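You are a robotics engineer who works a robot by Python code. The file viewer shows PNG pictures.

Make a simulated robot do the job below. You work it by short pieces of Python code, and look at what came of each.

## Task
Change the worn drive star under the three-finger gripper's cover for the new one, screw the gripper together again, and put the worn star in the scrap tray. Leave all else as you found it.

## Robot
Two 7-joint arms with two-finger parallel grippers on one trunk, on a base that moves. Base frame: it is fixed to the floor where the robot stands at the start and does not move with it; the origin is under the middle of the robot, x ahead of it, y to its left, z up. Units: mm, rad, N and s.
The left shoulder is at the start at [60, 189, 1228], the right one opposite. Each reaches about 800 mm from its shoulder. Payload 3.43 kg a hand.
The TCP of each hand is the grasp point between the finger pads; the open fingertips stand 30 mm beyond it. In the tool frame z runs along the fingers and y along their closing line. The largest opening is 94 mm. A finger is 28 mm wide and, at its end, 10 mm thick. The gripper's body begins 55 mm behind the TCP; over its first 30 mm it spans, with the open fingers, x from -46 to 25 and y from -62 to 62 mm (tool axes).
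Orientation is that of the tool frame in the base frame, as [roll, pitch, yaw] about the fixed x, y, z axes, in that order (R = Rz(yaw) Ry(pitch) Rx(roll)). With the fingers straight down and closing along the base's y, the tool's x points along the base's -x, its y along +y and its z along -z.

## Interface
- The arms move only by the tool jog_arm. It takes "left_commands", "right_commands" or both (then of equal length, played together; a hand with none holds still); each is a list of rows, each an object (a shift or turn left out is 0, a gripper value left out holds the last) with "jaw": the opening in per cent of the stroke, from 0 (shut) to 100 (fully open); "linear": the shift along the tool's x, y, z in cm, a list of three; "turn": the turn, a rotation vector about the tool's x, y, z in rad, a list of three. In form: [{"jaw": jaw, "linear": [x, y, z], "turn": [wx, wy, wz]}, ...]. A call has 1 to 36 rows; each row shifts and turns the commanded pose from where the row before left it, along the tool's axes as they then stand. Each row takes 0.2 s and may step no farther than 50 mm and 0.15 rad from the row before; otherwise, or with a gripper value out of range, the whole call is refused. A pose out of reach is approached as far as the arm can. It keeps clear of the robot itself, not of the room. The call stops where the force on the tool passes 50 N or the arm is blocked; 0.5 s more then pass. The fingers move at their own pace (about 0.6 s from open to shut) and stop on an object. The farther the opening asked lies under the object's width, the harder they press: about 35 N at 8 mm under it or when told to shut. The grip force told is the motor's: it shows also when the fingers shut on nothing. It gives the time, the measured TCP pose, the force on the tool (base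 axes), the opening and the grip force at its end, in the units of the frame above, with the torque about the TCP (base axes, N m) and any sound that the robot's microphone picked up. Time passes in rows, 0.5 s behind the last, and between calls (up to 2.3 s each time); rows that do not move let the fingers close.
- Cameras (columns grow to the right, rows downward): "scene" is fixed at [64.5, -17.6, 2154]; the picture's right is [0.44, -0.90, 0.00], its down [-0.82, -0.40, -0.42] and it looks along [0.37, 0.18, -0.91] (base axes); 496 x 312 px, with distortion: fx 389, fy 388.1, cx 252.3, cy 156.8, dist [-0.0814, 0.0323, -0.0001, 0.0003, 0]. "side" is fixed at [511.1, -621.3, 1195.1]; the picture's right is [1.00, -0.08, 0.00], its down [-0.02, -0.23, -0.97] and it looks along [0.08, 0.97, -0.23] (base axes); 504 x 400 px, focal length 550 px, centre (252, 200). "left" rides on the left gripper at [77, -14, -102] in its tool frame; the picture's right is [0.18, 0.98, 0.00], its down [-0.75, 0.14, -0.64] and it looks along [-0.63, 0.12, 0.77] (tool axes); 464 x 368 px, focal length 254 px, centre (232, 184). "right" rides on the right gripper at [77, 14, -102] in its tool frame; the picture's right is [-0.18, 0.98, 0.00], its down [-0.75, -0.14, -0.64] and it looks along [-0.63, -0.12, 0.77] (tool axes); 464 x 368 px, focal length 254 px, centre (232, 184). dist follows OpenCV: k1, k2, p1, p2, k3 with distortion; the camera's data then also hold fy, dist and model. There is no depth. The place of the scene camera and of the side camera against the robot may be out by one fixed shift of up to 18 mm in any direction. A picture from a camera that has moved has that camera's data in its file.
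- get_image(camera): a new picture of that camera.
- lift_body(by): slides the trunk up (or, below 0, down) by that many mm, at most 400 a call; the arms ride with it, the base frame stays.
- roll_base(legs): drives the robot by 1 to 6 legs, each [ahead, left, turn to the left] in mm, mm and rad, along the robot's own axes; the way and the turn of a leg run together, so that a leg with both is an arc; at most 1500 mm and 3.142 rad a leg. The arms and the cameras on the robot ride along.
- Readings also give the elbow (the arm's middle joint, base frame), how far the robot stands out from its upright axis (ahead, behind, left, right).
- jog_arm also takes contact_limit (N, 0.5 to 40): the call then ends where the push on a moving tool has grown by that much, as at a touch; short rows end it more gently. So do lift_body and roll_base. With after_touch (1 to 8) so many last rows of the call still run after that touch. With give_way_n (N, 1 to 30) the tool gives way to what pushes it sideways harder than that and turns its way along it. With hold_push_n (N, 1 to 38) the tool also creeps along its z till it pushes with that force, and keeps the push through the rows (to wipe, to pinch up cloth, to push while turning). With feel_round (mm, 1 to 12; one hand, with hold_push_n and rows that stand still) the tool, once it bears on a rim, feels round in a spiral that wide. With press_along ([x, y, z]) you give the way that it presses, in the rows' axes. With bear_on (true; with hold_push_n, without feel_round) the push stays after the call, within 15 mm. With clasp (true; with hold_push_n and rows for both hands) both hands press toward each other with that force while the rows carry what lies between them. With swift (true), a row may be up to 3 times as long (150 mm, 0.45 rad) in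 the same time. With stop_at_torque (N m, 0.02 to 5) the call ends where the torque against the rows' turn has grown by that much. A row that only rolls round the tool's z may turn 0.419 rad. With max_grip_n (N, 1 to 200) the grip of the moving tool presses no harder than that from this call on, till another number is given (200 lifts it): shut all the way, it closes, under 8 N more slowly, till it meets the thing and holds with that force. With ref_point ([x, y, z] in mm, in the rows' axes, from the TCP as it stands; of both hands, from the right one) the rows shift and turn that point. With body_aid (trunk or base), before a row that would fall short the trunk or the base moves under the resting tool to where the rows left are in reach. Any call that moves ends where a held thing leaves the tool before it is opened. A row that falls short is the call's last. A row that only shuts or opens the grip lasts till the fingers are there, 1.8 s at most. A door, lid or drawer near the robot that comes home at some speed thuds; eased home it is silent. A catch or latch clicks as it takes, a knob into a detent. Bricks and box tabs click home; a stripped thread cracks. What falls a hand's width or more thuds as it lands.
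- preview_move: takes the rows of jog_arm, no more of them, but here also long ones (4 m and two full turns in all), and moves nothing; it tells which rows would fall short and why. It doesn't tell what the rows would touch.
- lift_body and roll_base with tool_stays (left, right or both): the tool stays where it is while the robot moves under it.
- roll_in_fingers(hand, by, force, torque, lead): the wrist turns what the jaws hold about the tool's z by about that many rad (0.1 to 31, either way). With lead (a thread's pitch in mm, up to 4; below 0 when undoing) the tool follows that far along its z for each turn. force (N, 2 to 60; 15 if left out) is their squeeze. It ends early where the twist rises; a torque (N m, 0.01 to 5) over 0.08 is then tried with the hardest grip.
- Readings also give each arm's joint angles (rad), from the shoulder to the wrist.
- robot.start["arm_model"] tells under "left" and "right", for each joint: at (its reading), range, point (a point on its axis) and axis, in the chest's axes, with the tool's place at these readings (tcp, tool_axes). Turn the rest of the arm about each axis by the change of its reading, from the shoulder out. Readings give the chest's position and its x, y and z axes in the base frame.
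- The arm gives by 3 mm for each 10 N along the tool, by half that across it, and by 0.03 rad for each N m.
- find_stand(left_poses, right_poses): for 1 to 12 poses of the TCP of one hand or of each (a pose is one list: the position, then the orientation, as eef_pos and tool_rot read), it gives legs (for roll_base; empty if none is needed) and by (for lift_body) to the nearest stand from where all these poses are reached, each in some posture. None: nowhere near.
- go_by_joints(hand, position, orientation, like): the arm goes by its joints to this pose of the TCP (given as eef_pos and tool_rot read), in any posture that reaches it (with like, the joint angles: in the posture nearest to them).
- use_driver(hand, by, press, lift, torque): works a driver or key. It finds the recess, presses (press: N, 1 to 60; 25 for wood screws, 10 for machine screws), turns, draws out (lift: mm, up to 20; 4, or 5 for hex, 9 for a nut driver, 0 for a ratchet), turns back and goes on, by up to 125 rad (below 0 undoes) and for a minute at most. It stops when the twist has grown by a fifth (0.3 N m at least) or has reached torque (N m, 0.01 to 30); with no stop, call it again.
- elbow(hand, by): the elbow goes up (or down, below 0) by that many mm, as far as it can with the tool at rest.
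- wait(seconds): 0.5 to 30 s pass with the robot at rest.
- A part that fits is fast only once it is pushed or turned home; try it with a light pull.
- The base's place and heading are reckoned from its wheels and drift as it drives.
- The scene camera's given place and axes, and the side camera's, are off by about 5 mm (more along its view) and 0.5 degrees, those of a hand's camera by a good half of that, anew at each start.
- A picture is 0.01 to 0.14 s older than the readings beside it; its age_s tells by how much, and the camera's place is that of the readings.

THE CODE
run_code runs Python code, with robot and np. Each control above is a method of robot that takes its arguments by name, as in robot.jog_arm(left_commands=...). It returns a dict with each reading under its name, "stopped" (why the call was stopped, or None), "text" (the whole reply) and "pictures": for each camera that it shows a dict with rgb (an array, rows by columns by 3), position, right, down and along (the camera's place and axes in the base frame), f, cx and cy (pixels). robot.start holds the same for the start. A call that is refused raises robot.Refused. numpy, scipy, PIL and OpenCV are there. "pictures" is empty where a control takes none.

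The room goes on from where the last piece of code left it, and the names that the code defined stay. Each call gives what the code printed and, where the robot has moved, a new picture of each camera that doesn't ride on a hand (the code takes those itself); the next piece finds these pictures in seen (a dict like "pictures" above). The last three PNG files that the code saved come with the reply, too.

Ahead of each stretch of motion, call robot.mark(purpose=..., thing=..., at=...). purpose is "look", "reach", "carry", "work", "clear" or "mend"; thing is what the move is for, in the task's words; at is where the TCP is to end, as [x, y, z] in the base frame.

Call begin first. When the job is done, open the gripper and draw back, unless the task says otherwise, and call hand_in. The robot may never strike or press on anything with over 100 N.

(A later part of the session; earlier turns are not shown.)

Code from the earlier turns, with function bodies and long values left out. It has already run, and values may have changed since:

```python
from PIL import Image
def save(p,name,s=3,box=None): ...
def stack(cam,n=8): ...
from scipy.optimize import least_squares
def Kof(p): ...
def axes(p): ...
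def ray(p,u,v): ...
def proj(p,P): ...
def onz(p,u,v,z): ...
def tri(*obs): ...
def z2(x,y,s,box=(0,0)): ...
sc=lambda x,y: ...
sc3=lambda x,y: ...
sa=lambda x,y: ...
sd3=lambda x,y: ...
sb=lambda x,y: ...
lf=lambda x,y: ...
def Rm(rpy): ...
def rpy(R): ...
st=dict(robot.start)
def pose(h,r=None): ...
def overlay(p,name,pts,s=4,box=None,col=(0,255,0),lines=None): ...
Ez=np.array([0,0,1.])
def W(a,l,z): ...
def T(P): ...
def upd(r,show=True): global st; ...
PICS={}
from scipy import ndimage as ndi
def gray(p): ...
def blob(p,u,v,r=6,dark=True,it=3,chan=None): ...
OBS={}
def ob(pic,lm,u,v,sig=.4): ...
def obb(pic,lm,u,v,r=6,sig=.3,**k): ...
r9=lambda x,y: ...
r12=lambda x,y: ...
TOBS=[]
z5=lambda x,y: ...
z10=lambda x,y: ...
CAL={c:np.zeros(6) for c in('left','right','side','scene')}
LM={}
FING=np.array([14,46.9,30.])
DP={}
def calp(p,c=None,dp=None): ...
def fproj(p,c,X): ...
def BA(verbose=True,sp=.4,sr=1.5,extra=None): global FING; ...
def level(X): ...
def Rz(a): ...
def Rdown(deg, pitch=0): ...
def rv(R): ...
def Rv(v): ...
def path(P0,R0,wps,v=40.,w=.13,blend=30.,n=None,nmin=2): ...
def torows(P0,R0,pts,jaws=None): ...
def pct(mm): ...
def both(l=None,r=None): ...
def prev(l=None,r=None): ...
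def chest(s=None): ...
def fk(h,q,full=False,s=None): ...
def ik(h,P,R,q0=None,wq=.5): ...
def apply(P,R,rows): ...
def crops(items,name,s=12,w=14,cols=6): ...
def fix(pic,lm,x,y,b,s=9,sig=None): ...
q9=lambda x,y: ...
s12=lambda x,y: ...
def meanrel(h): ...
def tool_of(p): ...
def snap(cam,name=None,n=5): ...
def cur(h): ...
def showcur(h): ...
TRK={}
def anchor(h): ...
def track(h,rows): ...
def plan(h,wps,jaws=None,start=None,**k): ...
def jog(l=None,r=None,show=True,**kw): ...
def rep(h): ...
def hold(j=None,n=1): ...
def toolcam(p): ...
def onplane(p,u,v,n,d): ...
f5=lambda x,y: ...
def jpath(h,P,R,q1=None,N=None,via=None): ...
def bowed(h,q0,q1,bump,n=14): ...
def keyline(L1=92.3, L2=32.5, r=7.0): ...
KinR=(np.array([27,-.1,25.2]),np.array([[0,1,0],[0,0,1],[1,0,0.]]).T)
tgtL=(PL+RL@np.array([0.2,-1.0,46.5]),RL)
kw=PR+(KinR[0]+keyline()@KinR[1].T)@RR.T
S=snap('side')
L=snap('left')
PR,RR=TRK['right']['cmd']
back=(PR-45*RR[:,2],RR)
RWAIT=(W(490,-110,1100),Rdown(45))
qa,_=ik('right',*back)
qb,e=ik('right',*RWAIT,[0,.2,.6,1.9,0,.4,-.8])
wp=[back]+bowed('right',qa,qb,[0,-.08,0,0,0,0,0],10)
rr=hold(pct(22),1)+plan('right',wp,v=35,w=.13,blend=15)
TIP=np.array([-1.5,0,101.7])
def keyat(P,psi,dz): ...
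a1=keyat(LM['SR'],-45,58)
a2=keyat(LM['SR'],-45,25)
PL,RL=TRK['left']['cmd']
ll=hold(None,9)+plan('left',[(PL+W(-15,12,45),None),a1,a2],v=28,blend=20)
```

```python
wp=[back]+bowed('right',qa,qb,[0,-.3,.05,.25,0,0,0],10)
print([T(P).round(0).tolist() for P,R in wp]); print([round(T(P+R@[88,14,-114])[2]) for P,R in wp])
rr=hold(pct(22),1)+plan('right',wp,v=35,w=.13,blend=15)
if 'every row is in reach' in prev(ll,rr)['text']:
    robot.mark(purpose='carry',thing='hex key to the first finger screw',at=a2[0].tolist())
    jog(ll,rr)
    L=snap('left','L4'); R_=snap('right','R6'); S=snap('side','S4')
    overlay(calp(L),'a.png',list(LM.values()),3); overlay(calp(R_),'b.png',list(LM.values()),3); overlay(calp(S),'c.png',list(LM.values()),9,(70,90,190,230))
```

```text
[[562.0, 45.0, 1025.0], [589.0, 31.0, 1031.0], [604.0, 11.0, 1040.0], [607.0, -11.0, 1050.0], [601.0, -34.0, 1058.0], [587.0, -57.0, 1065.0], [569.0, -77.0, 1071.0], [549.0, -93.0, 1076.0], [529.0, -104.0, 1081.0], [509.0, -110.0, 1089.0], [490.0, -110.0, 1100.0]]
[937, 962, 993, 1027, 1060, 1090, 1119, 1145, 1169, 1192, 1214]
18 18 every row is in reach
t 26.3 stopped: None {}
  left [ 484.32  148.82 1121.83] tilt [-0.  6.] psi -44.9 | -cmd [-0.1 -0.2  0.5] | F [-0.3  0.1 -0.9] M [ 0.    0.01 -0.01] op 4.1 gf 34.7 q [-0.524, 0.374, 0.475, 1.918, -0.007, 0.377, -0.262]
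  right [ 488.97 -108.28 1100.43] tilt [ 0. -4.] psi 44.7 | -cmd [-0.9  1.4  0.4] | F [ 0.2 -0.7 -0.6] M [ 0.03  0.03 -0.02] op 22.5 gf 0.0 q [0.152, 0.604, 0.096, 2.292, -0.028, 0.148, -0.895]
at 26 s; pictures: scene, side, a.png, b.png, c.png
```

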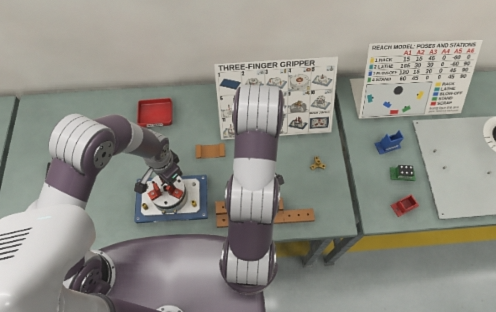

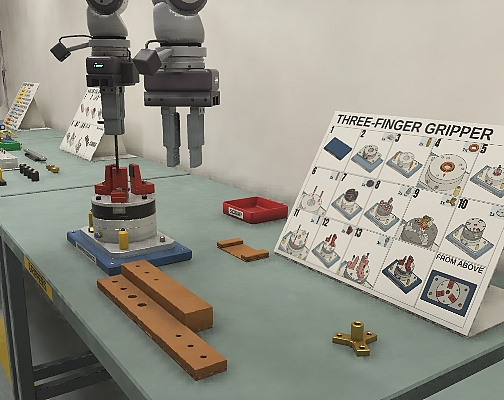

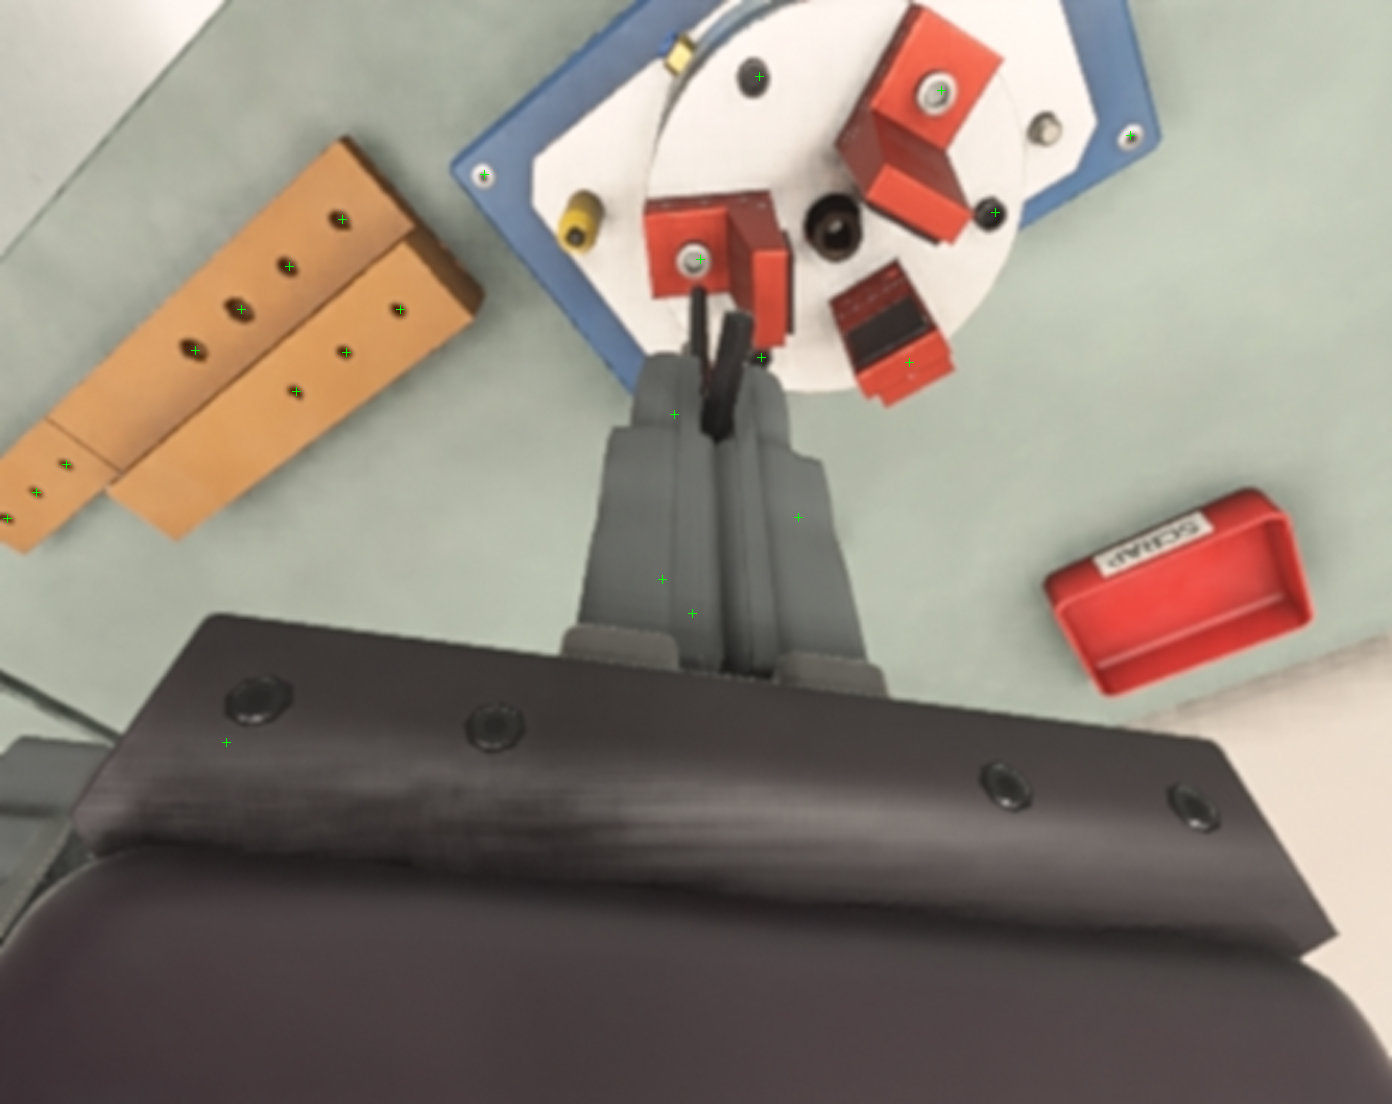

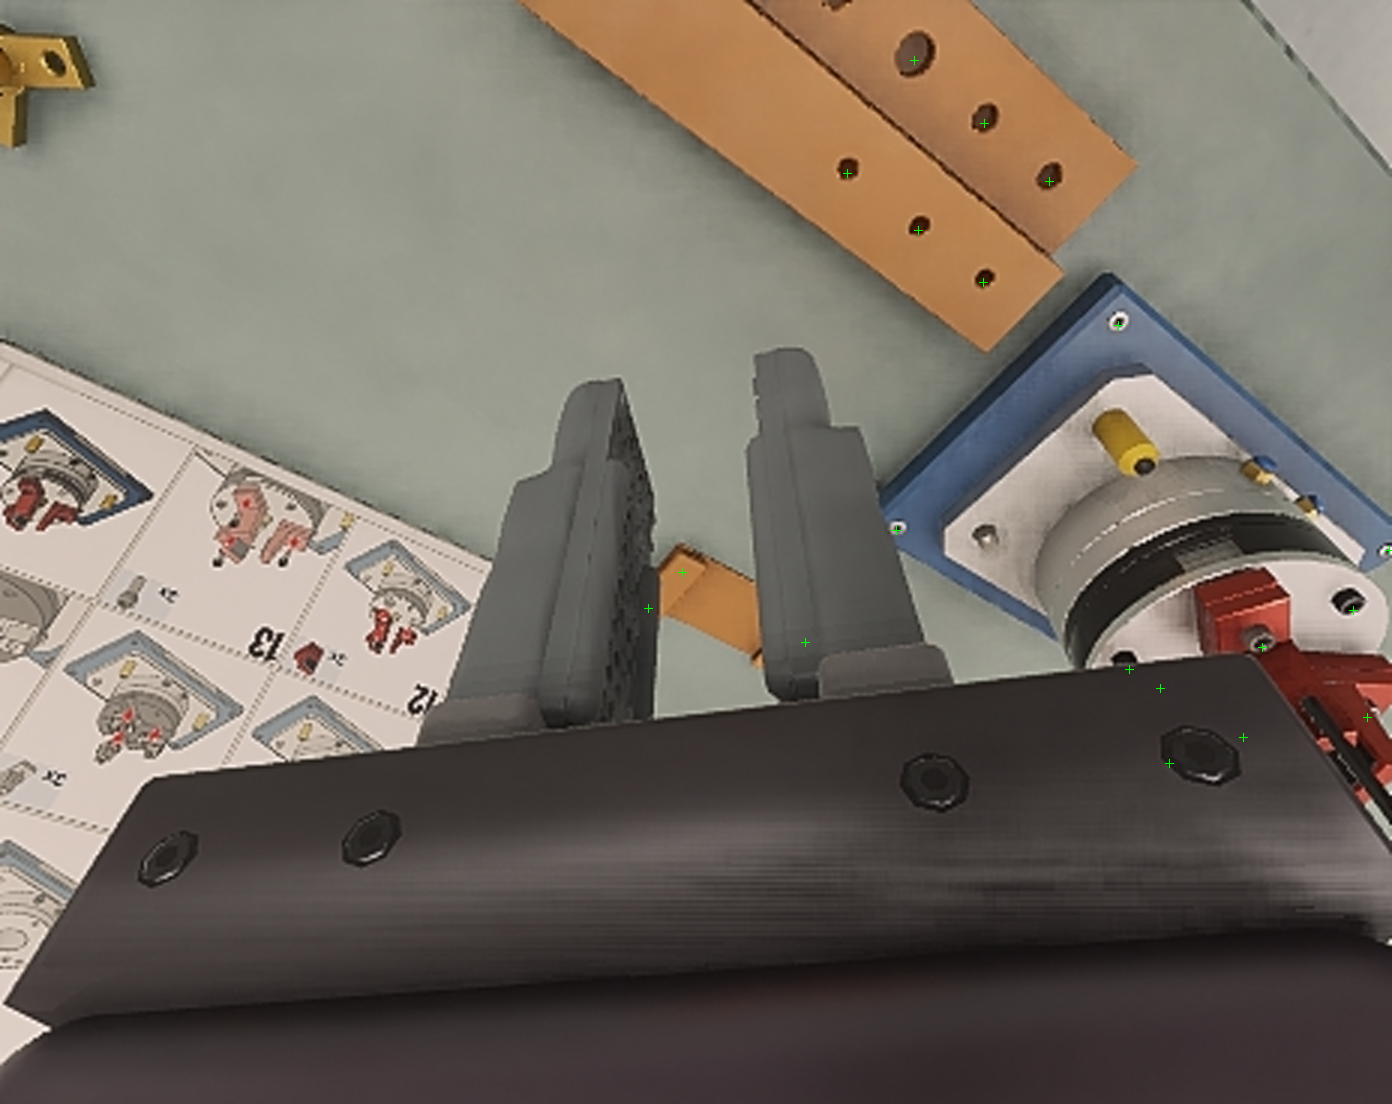

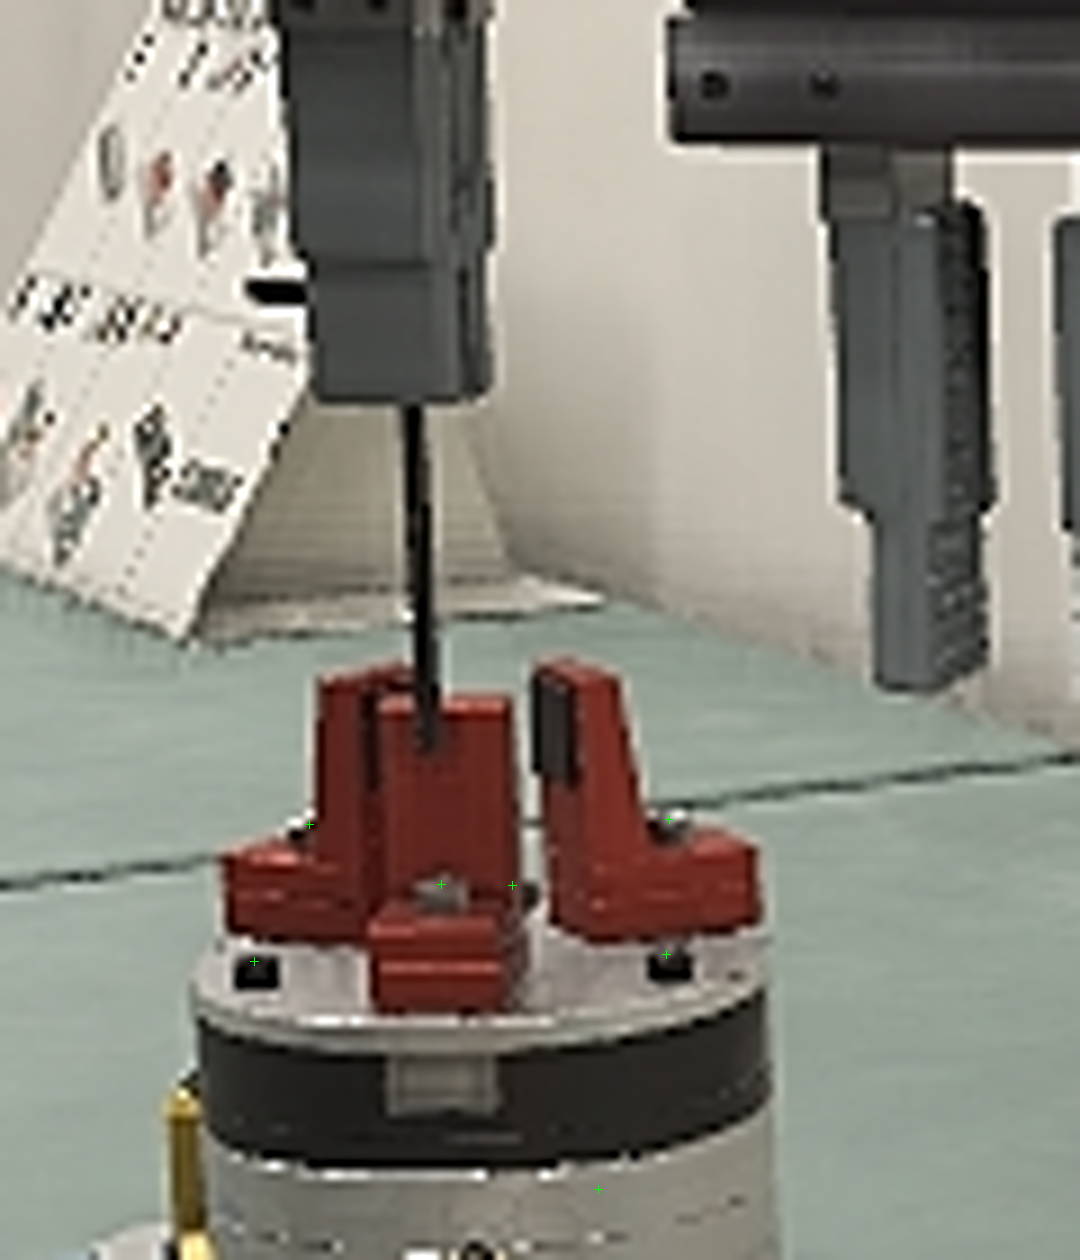

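```python
def circ(c,r,n=48,R=None):
    t=np.linspace(0,2*np.pi,n+1); X=np.c_[r*np.cos(t),r*np.sin(t),0*t]
    return np.array(c)+(X if R is None else X@R.T)
def samp(g,U): return ndi.map_coordinates(g,[U[...,1]-.5,U[...,0]-.5],order=3,mode='nearest')
def edgefit(p,c,r,chan=(0,0,1),sign=-1,w=2.,it=4,mask=None,uv0=None):
    """shift (and size) of the projected level circle that best fits the image edges; gives the centre's pixel"""
    g=p['rgb'].astype(float)@np.array(chan,float); U=proj(p,circ(c,r)); u0=proj(p,c)[0]
    Tn=np.roll(U[:-1],-1,0)-np.roll(U[:-1],1,0); U=U[:-1]; N=np.c_[Tn[:,1],-Tn[:,0]]; N/=np.linalg.norm(N,axis=1)[:,None]
    N*=np.sign(((U-u0)*N).sum(1))[:,None]; x=np.zeros(3)
    if uv0 is not None: x[:2]=np.array(uv0)-u0
    for k in range(it):
        s=np.linspace(-w,w,41); V=samp(g,(U+x[:2]+x[2]*N)[:,None]+s[None,:,None]*N[:,None]); G=sign*np.gradient(V,s,axis=1)
        d=s[G.argmax(1)]; wt=np.clip(G.max(1),0,None); wt=wt/np.percentile(wt,75); wt=np.clip(wt,0,1)**2
        if mask is not None: wt=wt*mask(U+x[:2])
        A=np.c_[N,np.ones(len(N))]
        for _ in range(4):
            ww=wt if _==0 else wt/(1+(e/.35)**2); dx=np.linalg.lstsq(A*np.sqrt(ww)[:,None],d*np.sqrt(ww),rcond=None)[0]; e=d-A@dx
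        x+=dx; w=max(1.2,w*.8)
    return u0+x[:2],x[2]
HR={'t':3.3,'s':3.3,'d':4.3,'b':6.2}
def auto(pic,lms,**k):
    p=calp(PICS[pic])
    for lm in lms:
        if lm[0] in HR: uv,dr=edgefit(p,LM[lm],HR[lm[0]],(1,.3,0),+1,w=2.5); sg=.25
        elif lm[0]=='S': uv,dr=edgefit(p,LM[lm],4.7,(0,.3,1),-1,w=2.5); sg=.3
        elif lm[0]=='p': uv,dr=edgefit(p,LM[lm],4.7,(1,0,0),-1,w=2.); sg=.3
        elif lm[0]=='K': uv,dr=edgefit(p,LM[lm],5.2,(1,1,1),+1,w=2.5); sg=.3
        ob(pic,lm,*uv,sg)
# black heads: landmark = middle of the head
for k in('KN','KR','KL'): LM[k]=LM[k]-3*Ez
for k in [k for k in OBS if k[1][0]=='K']: del OBS[k]
ob('S0','KN',*sa(385,479)[1:],.5); ob('S0','KR',*sa(845,470)[1:],.5); ob('C0','KN',*sc(951,788)[1:],.5); ob('C0','KR',*sc(1043,635)[1:],.5)
auto('L4',['t1','t2','t3','d1','d2','b1','b2','s1','s2','p1','p3','SR','SL','KN','KL'])
auto('L2',['t1','t2','t3','d1','d2','b1','b2','p1','p3','SL','SF','KN','KL'])
auto('L3',['p2'])
auto('R6',['t1','t2','t3','d1','d2','b1','p1','p2','KN','SR'])
auto('R1',['t1','t2','t3','d1','d2','b1','b2','s1','s2','s3','p1','SR','KR'])
auto('R2',['t1','t2','p2'])
crops([k for k in OBS if k[0] in('L4','L3','R6')]+[k for k in OBS if k[0] in('L2','R1') and k[1][0] in 'SKp'],'a.png',9,11,8)
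```

```text
at 26 s; pictures: a.png
```

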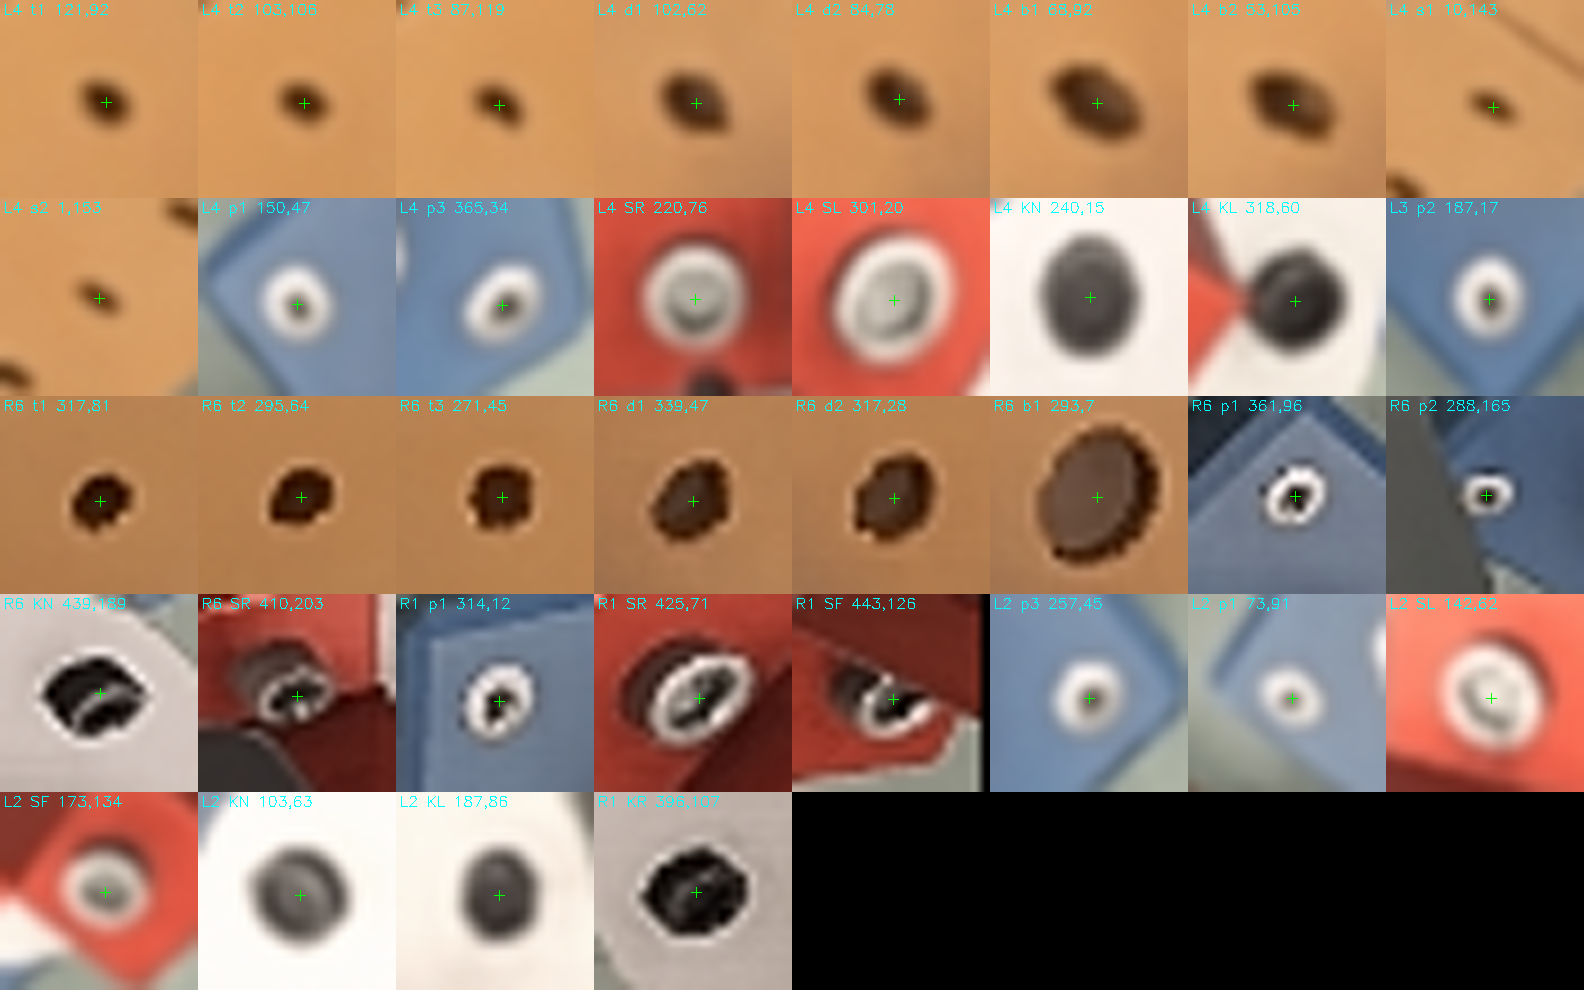

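```python
obb('R6','KN',*OBS['R6','KN'][:2],r=9,sig=.5)
f3=lambda x,y:(x/3,y/3)
TOBS.append(('L3','left',(1,1),*z2(921,972,14,(195,55)),.6))
z14=lambda x,y:z2(x,y,14,(165,100))
TOBS.append(('S3','left',(-1,-1),*z14(523,290),.7)); TOBS.append(('S3','left',(-1,1),*z14(612,274),.7))
def level(X):
    out=[]
    for grp in (('t1','t2','t3'),('d1','d2','b1','b2','s1','s2','s3'),('SR','SF','SL'),('KR','KN','KL'),('p1','p2','p3','p4'),('keyS','keyB','keyT')):
        g=[X[k][2] for k in grp if k in X]
        out+= [(z-np.mean(g))/.15 for z in g]
    for grp in (('SR','SF','SL'),('KR','KN','KL')):
        d=[np.linalg.norm(X[grp[i]]-X[grp[i-1]]) for i in range(3)]; out+=[(x-np.mean(d))/.2 for x in d]
    out+=list((sum(X[k] for k in('SR','SF','SL'))-sum(X[k] for k in('KR','KN','KL')))[:2]/3/.15)
    return out
BA(extra=level,sp=.3,sr=1.)
CEN=sum(LM[k] for k in('SR','SF','SL','KR','KN','KL'))/6
for k in('SR','SF','SL','KR','KN','KL'):
    d=T(LM[k]-CEN); print(k,np.hypot(*d[:2]).round(2),np.degrees(np.arctan2(d[1],d[0])).round(2))
print(T(CEN))
PL,RL=cur('left'); kl=np.array([-1.5,0,101.7])+keyline()
overlay(calp(L),'a.png',[LM['SR']],14,(205,70,275,150),lines=[PL+kl@RL.T]); overlay(calp(R_),'b.png',[LM['SR']],14,(400,195,464,285),lines=[PL+kl@RL.T]); overlay(calp(S),'c.png',[LM['SR']],14,(90,110,140,200),lines=[PL+kl@RL.T])
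```

```text
C0 rms 0.26 {} 
C1 rms 0.18 {} 
L2 rms 0.11 {} [ 0.08  0.38  0.08  0.57 -0.41 -0.2 ]
L3 rms 0.09 {} [ 0.1  -0.04 -0.01 -0.19 -0.34 -0.23]
L4 rms 0.09 {} [ 0.16 -0.22 -0.04 -0.2  -0.05  0.53]
R1 rms 0.22 {} [-0.5  -0.23  0.08 -0.49  0.85  0.45]
R2 rms 0.31 {} [-0.19 -0.03 -0.04 -0.17  0.53 -0.05]
R6 rms 0.11 {} [-0.01  0.22  0.03  0.72 -0.11 -0.33]
S0 rms 0.30 {} 
S2 rms 0.25 {} 
  tip L1 (-1, 1) [-1.31  0.43]
  tip R1 (-1, -1) [1.01 1.27]
left [-1.92  1.31  0.98  1.49 -2.33  1.38] +- [0.43 0.53 0.94 2.04 1.61 1.89]
right [ 0.07 -1.85  7.41  1.9   6.34  0.03] +- [0.39 0.55 0.84 2.18 1.6  1.59]
side [  6.68  -4.39 -10.08  -3.87   6.61  -3.44] +- [1.96 1.94 2.27 2.1  2.06 2.18]
scene [10.13 -7.08 -6.66 -7.34 -8.01  0.86] +- [8.33 7.92 3.28 5.97 6.12 2.43]
fing [13.8  47.57 29.86]
KL [531.45 227.57 971.16] +- [0.52 0.44 0.79]
KN [458.19 185.13 971.13] +- [0.51 0.41 0.79]
KR [531.53 142.85 971.17] +- [0.46 0.41 0.79]
SF [551.46 185.2  993.83] +- [0.49 0.41 0.77]
SL [484.73 223.57 993.85] +- [0.51 0.42 0.77]
SR [484.89 146.57 993.88] +- [0.45 0.39 0.76]
b1 [417.74 -66.12 873.85] +- [0.54 0.51 0.79]
b2 [ 417.71 -102.12  873.85] +- [0.57 0.58 0.8 ]
d1 [417.41   5.65 873.89] +- [0.55 0.47 0.79]
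d2 [417.63 -30.37 873.87] +- [0.54 0.48 0.79]
keyB [666.77  -1.78 875.57] +- [0.81 0.89 1.1 ]
keyS [701.21  -2.77 875.56] +- [1.12 1.37 1.1 ]
keyT [671.99  90.88 875.55] +- [0.47 0.49 1.1 ]
p1 [439.22  72.53 881.28] +- [0.55 0.45 0.78]
p2 [574.97  72.62 881.29] +- [0.45 0.42 0.79]
p3 [574.72 298.17 881.31] +- [0.71 0.67 0.8 ]
p4 [437.47 297.71 881.3 ] +- [1.44 1.94 0.8 ]
s1 [ 417.83 -219.61  873.93] +- [0.65 0.75 0.8 ]
s2 [ 418.18 -251.71  873.92] +- [0.68 0.8  0.8 ]
s3 [ 418.01 -283.61  873.94] +- [0.73 0.87 0.8 ]
star [ 607.84 -343.89  888.86] +- [0.97 0.99 1.07]
t1 [457.48   5.59 891.83] +- [0.48 0.42 0.75]
t2 [457.53 -30.45 891.84] +- [0.47 0.44 0.75]
t3 [457.53 -66.16 891.89] +- [0.48 0.46 0.76]
SR 44.49 -119.87
SF 44.42 0.07
SL 44.43 120.14
KR 48.88 -59.94
KN 48.85 -179.98
KL 48.95 60.09
[507.04 185.15 982.5 ]
at 26 s; pictures: a.png, b.png, c.png
```

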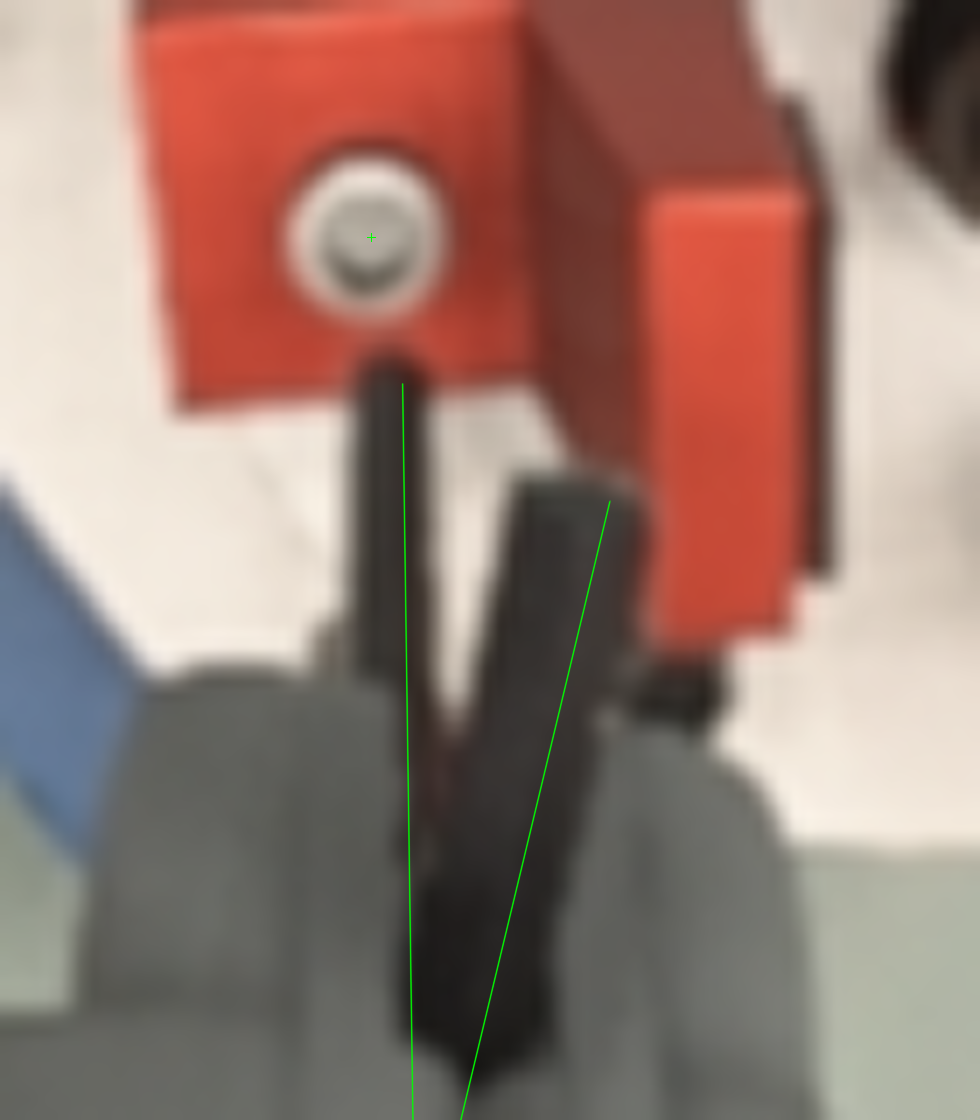

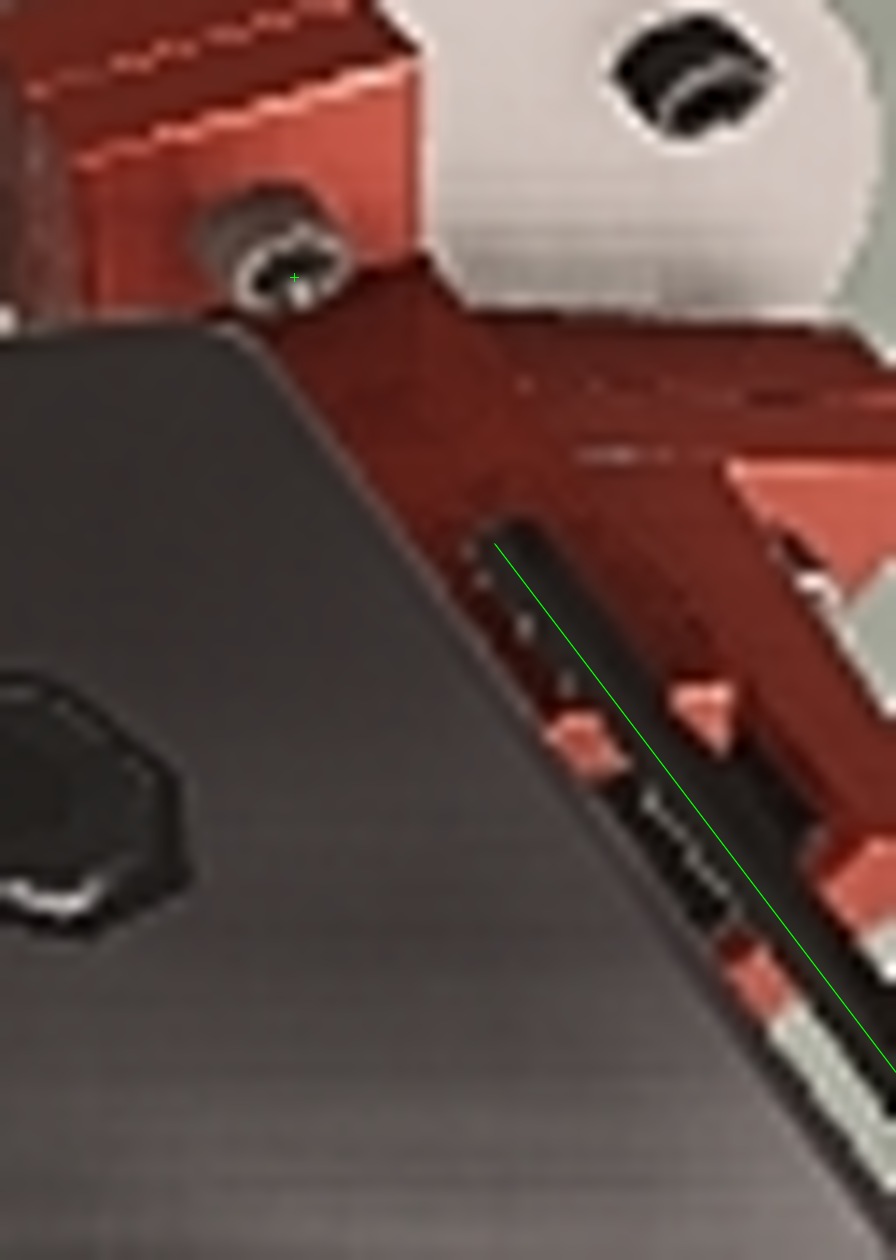

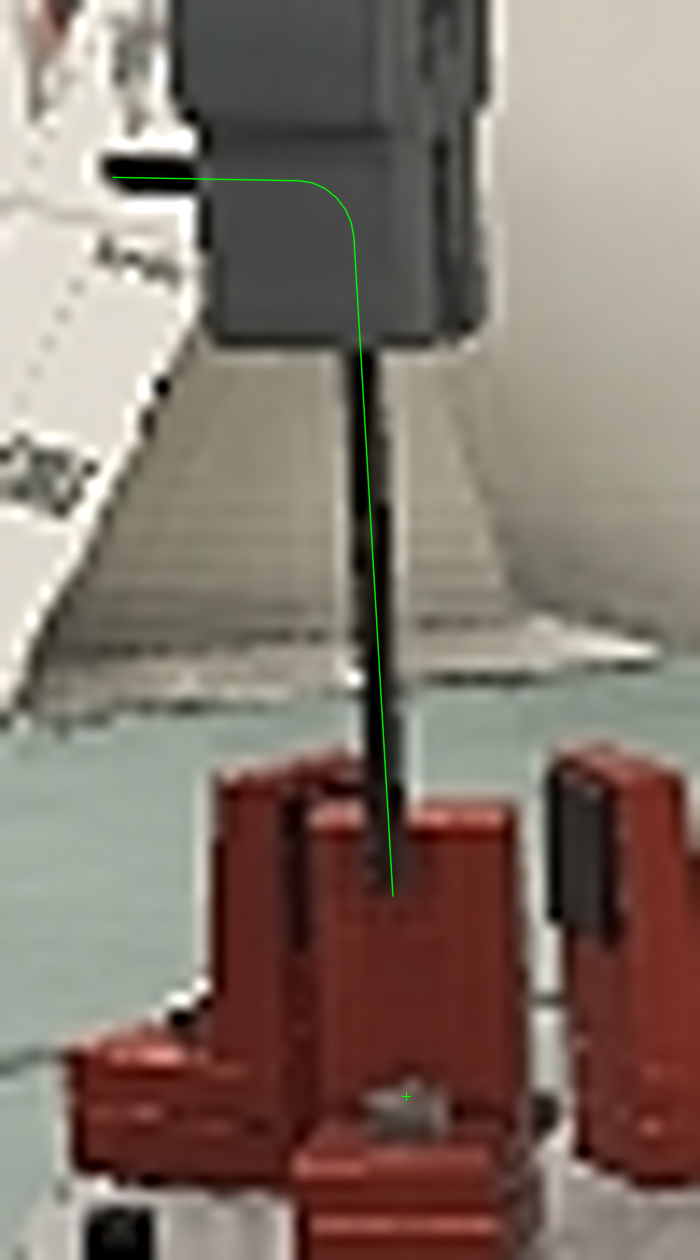

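```python
from scipy.sparse import lil_matrix
# tool-frame landmarks: name -> (prior, sigma); observations (pic,hand,name,u,v,sig)
TL={'ktip':([-1.5,0,101.7],[3,.4,2]),'kend':([31,0,9],[2,.15,2]),'seamL':([13,0,3],[1,.15,3]),'seamL2':([13,0,-40],[1,.15,30]),'seamR':([13,0,3],[1,.15,3]),'seamR2':([13,0,-45],[1,.15,30]),'ktipR':([27,0,25],[2,.15,2])}
TLO=[('L4','left','ktip',*z2(389,385,14,(205,70)),.4),('R6','left','ktip',*z2(506,545,14,(400,195)),.5),('S4','left','ktip',*z2(387,892,14,(90,110)),.4),
     ('L4','left','kend',*z2(578,510,14,(205,70)),.4),('S4','left','kend',*z2(107,173,14,(90,110)),.4),('L4','left','seamL',*z2(474,1090,14,(205,70)),.4),
     ('R4','right','seamR',*z2(491,610,5,(130,30)),.4),('R4','right','seamR2',*z2(489,1020,5,(130,30)),.5),('R4','right','ktipR',*z2(467,358,5,(130,30)),.4)]
HP={'R6':'L4','S4':'L4','S3':'L3','S1':'R1','S2':'R2'}
TLV={k:np.array(v[0],float) for k,v in TL.items()}
def handpose(pic,h): return tool_of(PICS[pic] if PICS[pic]['cam']==h else PICS[HP[pic]])
def BA(verbose=True,sp=.3,sr=1.,extra=level):
    global FING
    cams=list(CAL); names=sorted({l for _,l in OBS if sum(1 for _,k in OBS if k==l)>1}); tn=list(TL)
    for l in names:
        if l not in LM: LM[l]=tri(*[(calp(PICS[p]),*OBS[p,k][:2]) for p,k in OBS if k==l])[0]
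    pics=sorted({p for p,l in OBS if l in names}); hp=[p for p in pics if PICS[p]['cam'] in('left','right')]
    byp={p:([names.index(l) for q,l in OBS if q==p and l in names],np.array([OBS[q,l] for q,l in OBS if q==p and l in names])) for p in pics}
    hps={(o[0],o[1]):handpose(o[0],o[1]) for o in TOBS+TLO}
    n0=27; n1=n0+3*len(names); n2=n1+3*len(tn)
    def res(x,rep=False):
        cal=dict(zip(cams,x[:24].reshape(4,6))); F=x[24:27]; X=x[n0:n1].reshape(-1,3); Y=dict(zip(tn,x[n1:n2].reshape(-1,3))); D=dict(zip(hp,x[n2:].reshape(-1,6))); out=[]
        for p in pics:
            i,o=byp[p]; e=fproj(PICS[p],cal[PICS[p]['cam']]+D.get(p,0),X[i])-o[:,:2]; out.append((e/o[:,2:]).ravel())
            if rep: print(p,'rms %.2f'%np.sqrt((e**2).mean()),{names[j]:ee.round(1).tolist() for j,ee,oo in zip(i,e,o) if np.abs(ee).max()>2.2*oo[2]}, D.get(p,''))
        for pic,h,c,u,v,s in TOBS+TLO:
            p=PICS[pic]; P,R=hps[pic,h]
            X_=P+R@(Y[c] if isinstance(c,str) else np.array([c[0]*F[0],c[1]*(F[1]-46.9+p['st'][h+'_opening']/2),F[2]]))
            e=fproj(p,cal[p['cam']],X_[None])[0]-(u,v); out.append(e/np.hypot(s,.2 if p['cam']==h else .4))
            if rep and np.abs(e).max()>1.0: print('  tip',pic,c,e)
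        for c in cams: out.append(cal[c]/(np.array([3.]*3+[5.]*3) if c in('left','right') else np.array([15.]*3+[15.]*3)))
        out.append((F-[14,46.9,30])/[.5,1.,.3])
        for k in tn: out.append((Y[k]-TL[k][0])/TL[k][1])
        for p in hp: out.append(D[p]/np.array([sp]*3+[sr]*3))
        if extra: out.append(np.array(extra(dict(zip(names,X)))))
        return np.concatenate(out)
    x0=np.r_[np.concatenate([CAL[c] for c in cams]),FING,np.concatenate([LM[l] for l in names]),np.concatenate([TLV.get(k,TL[k][0]) for k in tn]),np.concatenate([DP.get(p,np.zeros(6)) for p in hp])]
    s=least_squares(res,x0,loss='soft_l1',f_scale=2.); x=s.x
    for c,v in zip(cams,x[:24].reshape(4,6)): CAL[c]=v
    FING=x[24:27]
    for l,v in zip(names,x[n0:n1].reshape(-1,3)): LM[l]=v
    for l,v in zip(tn,x[n1:n2].reshape(-1,3)): TLV[l]=v
    for p,v in zip(hp,x[n2:].reshape(-1,6)): DP[p]=v
    if verbose:
        res(x,True); sd=np.sqrt(np.diag(np.linalg.inv(s.jac.T@s.jac)))
        for i,c in enumerate(cams): print(c,CAL[c],'+-',sd[6*i:6*i+6])
        print('fing',FING,TLV)
        print('; '.join('%s %s'%(l,T(LM[l]).round(1)) for l in names))
BA()
TIP=TLV['ktip'].copy(); PL,RL=cur('left'); print('tip',T(PL+RL@TIP),'screw',T(LM['SR']))
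```

```text
C0 rms 0.26 {} 
C1 rms 0.17 {} 
L2 rms 0.11 {} [ 0.07  0.4   0.09  0.62 -0.51 -0.23]
L3 rms 0.04 {} [ 0.05 -0.01 -0.   -0.04 -0.17 -0.11]
L4 rms 0.08 {} [ 0.12 -0.21 -0.11 -0.28  0.09  0.58]
R1 rms 0.21 {} [-0.49 -0.22  0.04 -0.55  0.93  0.43]
R2 rms 0.32 {} [-0.17 -0.08 -0.02 -0.31  0.42 -0.09]
R6 rms 0.10 {} [ 0.01  0.27  0.12  0.93  0.02 -0.42]
S0 rms 0.29 {} 
S2 rms 0.25 {} 
  tip R1 (-1, -1) [0.73 1.15]
left [-0.79  1.01  1.13  0.97 -0.42  0.41] +- [0.27 0.4  0.76 1.91 1.42 1.67]
right [ 0.38 -2.23  7.06  1.97  6.97 -1.73] +- [0.24 0.43 0.68 2.07 1.28 1.32]
side [  4.88  -4.18 -11.54  -3.59   4.65  -4.26] +- [1.82 1.9  2.23 2.09 1.9  2.09]
scene [ 9.18 -7.06 -8.36 -7.08 -8.68 -0.92] +- [8.3  7.9  3.1  5.94 6.09 2.31]
fing [13.88 47.73 30.  ] {'ktip': array([ -0.96,  -0.07, 101.22]), 'kend': array([31.15, -0.06,  9.05]), 'seamL': array([13.04,  0.01,  2.65]), 'seamL2': array([ 13.,   0., -40.]), 'seamR': array([13.37, -0.06,  1.37]), 'seamR2': array([ 12.16,   0.08, -44.03]), 'ktipR': array([27.4 , -0.03, 24.58])}
KL [531.8 228.3 970.8]; KN [458.4 185.9 970.8]; KR [531.7 143.5 970.8]; SF [551.7 185.8 993.5]; SL [485.  224.3 993.5]; SR [485.  147.3 993.5]; b1 [417.3 -65.7 873.3]; b2 [ 417.2 -101.7  873.3]; d1 [417.1   6.2 873.3]; d2 [417.3 -29.8 873.3]; keyB [667.   -1.7 874.8]; keyS [701.5  -2.7 874.8]; keyT [672.4  91.2 874.8]; p1 [439.1  73.2 880.7]; p2 [575.1  73.1 880.7]; p3 [575.1 298.8 880.7]; p4 [437.8 298.7 880.7]; s1 [ 417.1 -219.4  873.3]; s2 [ 417.4 -251.5  873.3]; s3 [ 417.2 -283.4  873.3]; star [ 607.2 -344.2  888.2]; t1 [457.3   6.1 891.2]; t2 [457.2 -30.  891.3]; t3 [457.2 -65.8 891.3]
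tip [ 484.92  148.67 1020.6 ] screw [485.03 147.31 993.52]
at 26 s; pictures: none, as the robot has not moved
```

```python
def tipnow():
    P,R=cur('left'); return P+R@TIP
def keypic(lm,name='a.png',pic=None):
    L=snap('left',pic); PL,RL=cur('left'); X=LM[lm] if isinstance(lm,str) else lm
    a=overlay(calp(L),None,[X],12,(200,65,275,145),lines=[PL+(TIP+keyline())@RL.T,circ(X,5)])
    S=snap('side'); u,v=proj(calp(S),X)[0].astype(int)
    b=overlay(calp(S),None,[X],12,(u-25,v-62,u+25,v+18),lines=[PL+(TIP+keyline())@RL.T])
    Image.fromarray(np.hstack([a,b])).save(name); print('tip-screw',T(tipnow()-X))
robot.mark(purpose='reach',thing='finger screw (near right) with the hex key',at=keyat(LM['SR'],-45,6)[0].tolist())
jog(plan('left',[keyat(LM['SR'],-45,6)],v=12),None); keypic('SR')
```

```text
t 27.4 stopped: None {}
  left [ 484.66  147.13 1100.69] tilt [-1.  4.] psi -44.9 | -cmd [ 0.2 -0.8 -0. ] | F [ 0.5 -0.4  0.6] M [ 0.01  0.02 -0.01] op 4.1 gf 35.3 q [-0.529, 0.424, 0.501, 1.894, -0.009, 0.325, -0.255]
tip-screw [ 0.17 -0.51  5.95]
at 27 s; pictures: scene, side, a.png
```

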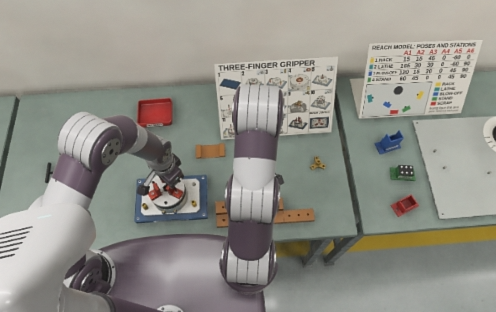

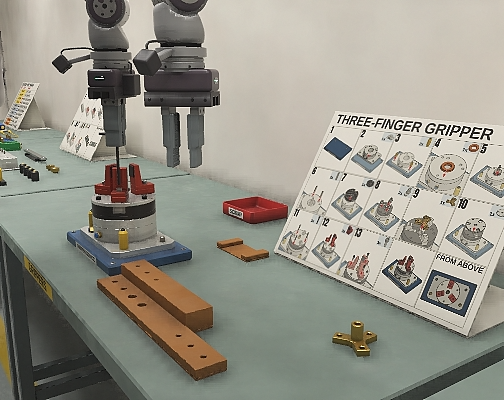

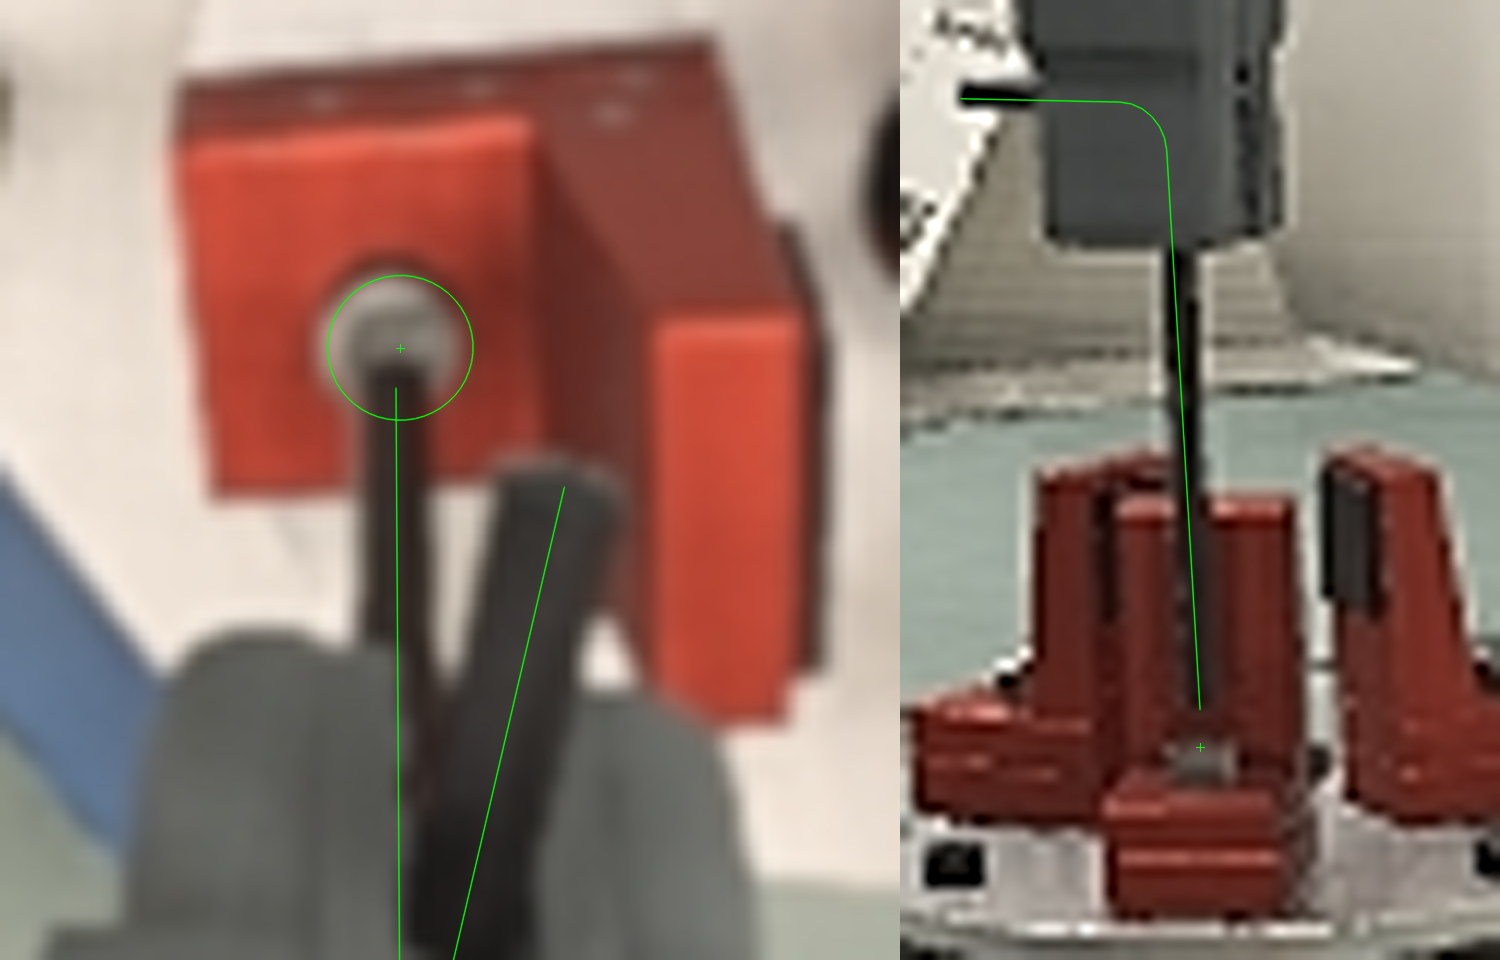

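```python
robot.mark(purpose='work',thing='finger screw (near right): undo',at=cur('left')[0].tolist())
def drive(by,**k):
    r=robot.use_driver(hand='left',by=by,**{'press':10,'lift':5,**k}); upd(r,False); anchor('left')
    print('t',r['t'],'stopped:',r['stopped'],{k:v for k,v in r.items() if k not in robot.start and 'joints allow' not in k}); rep('left'); return r
r=drive(-25); print(r['text']); keypic('SR')
```

```text
t 82.5 stopped: None {'turned': -9.634}
  left [ 483.22  147.85 1097.98] tilt [ 3. -8.] psi 103.8 | -cmd [0. 0. 0.] | F [ 0.  -0.1 -0.7] M [ 0.    0.02 -0.01] op 4.1 gf 34.8 q [-0.522, 0.393, 0.559, 1.866, 0.016, 0.318, 2.309]
t: 82.5
left_eef_pos: [348.3, 367.4, 1099.4]
left_tool_rot: [-3.139, -0.009, -0.812]
left_contact_force: [0.1, -0.1, -0.7]
left_wrist_torque: [-0.01, 0.02, -0.01]
left_opening: 4.1
left_finger_force: 34.8
left_joint angles: [-0.522, 0.393, 0.559, 1.866, 0.016, 0.318, 2.309]
left_elbow: [225.8, 369.0, 1549.5]
right_eef_pos: [478.9, 148.0, 1100.5]
right_tool_rot: [-3.137, -0.001, -1.844]
right_contact_force: [0.4, 0.0, 1.1]
right_wrist_torque: [0.01, -0.05, 0.01]
right_opening: 22.5
right_finger_force: 0.0
right_joint angles: [0.15, 0.602, 0.098, 2.293, -0.03, 0.145, -0.892]
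right_elbow: [409.7, 123.6, 1566.6]
trunk travel left (down, up): [-912.0, 78.0]
robot x, y, heading: [55.7, 174.8, 0.526]
stands out: [403.0, 255.0, 277.0, 299.0]
chest position: [59.2, 174.8, 1339.3]
chest axes: [[0.8652, 0.5014, -0.0014], [-0.5014, 0.8652, 0.0006], [0.0015, 0.0001, 1.0]]
turned: -9.634
tip-screw [-1.72  0.71  3.23]
at 83 s; pictures: scene, side, a.png
```

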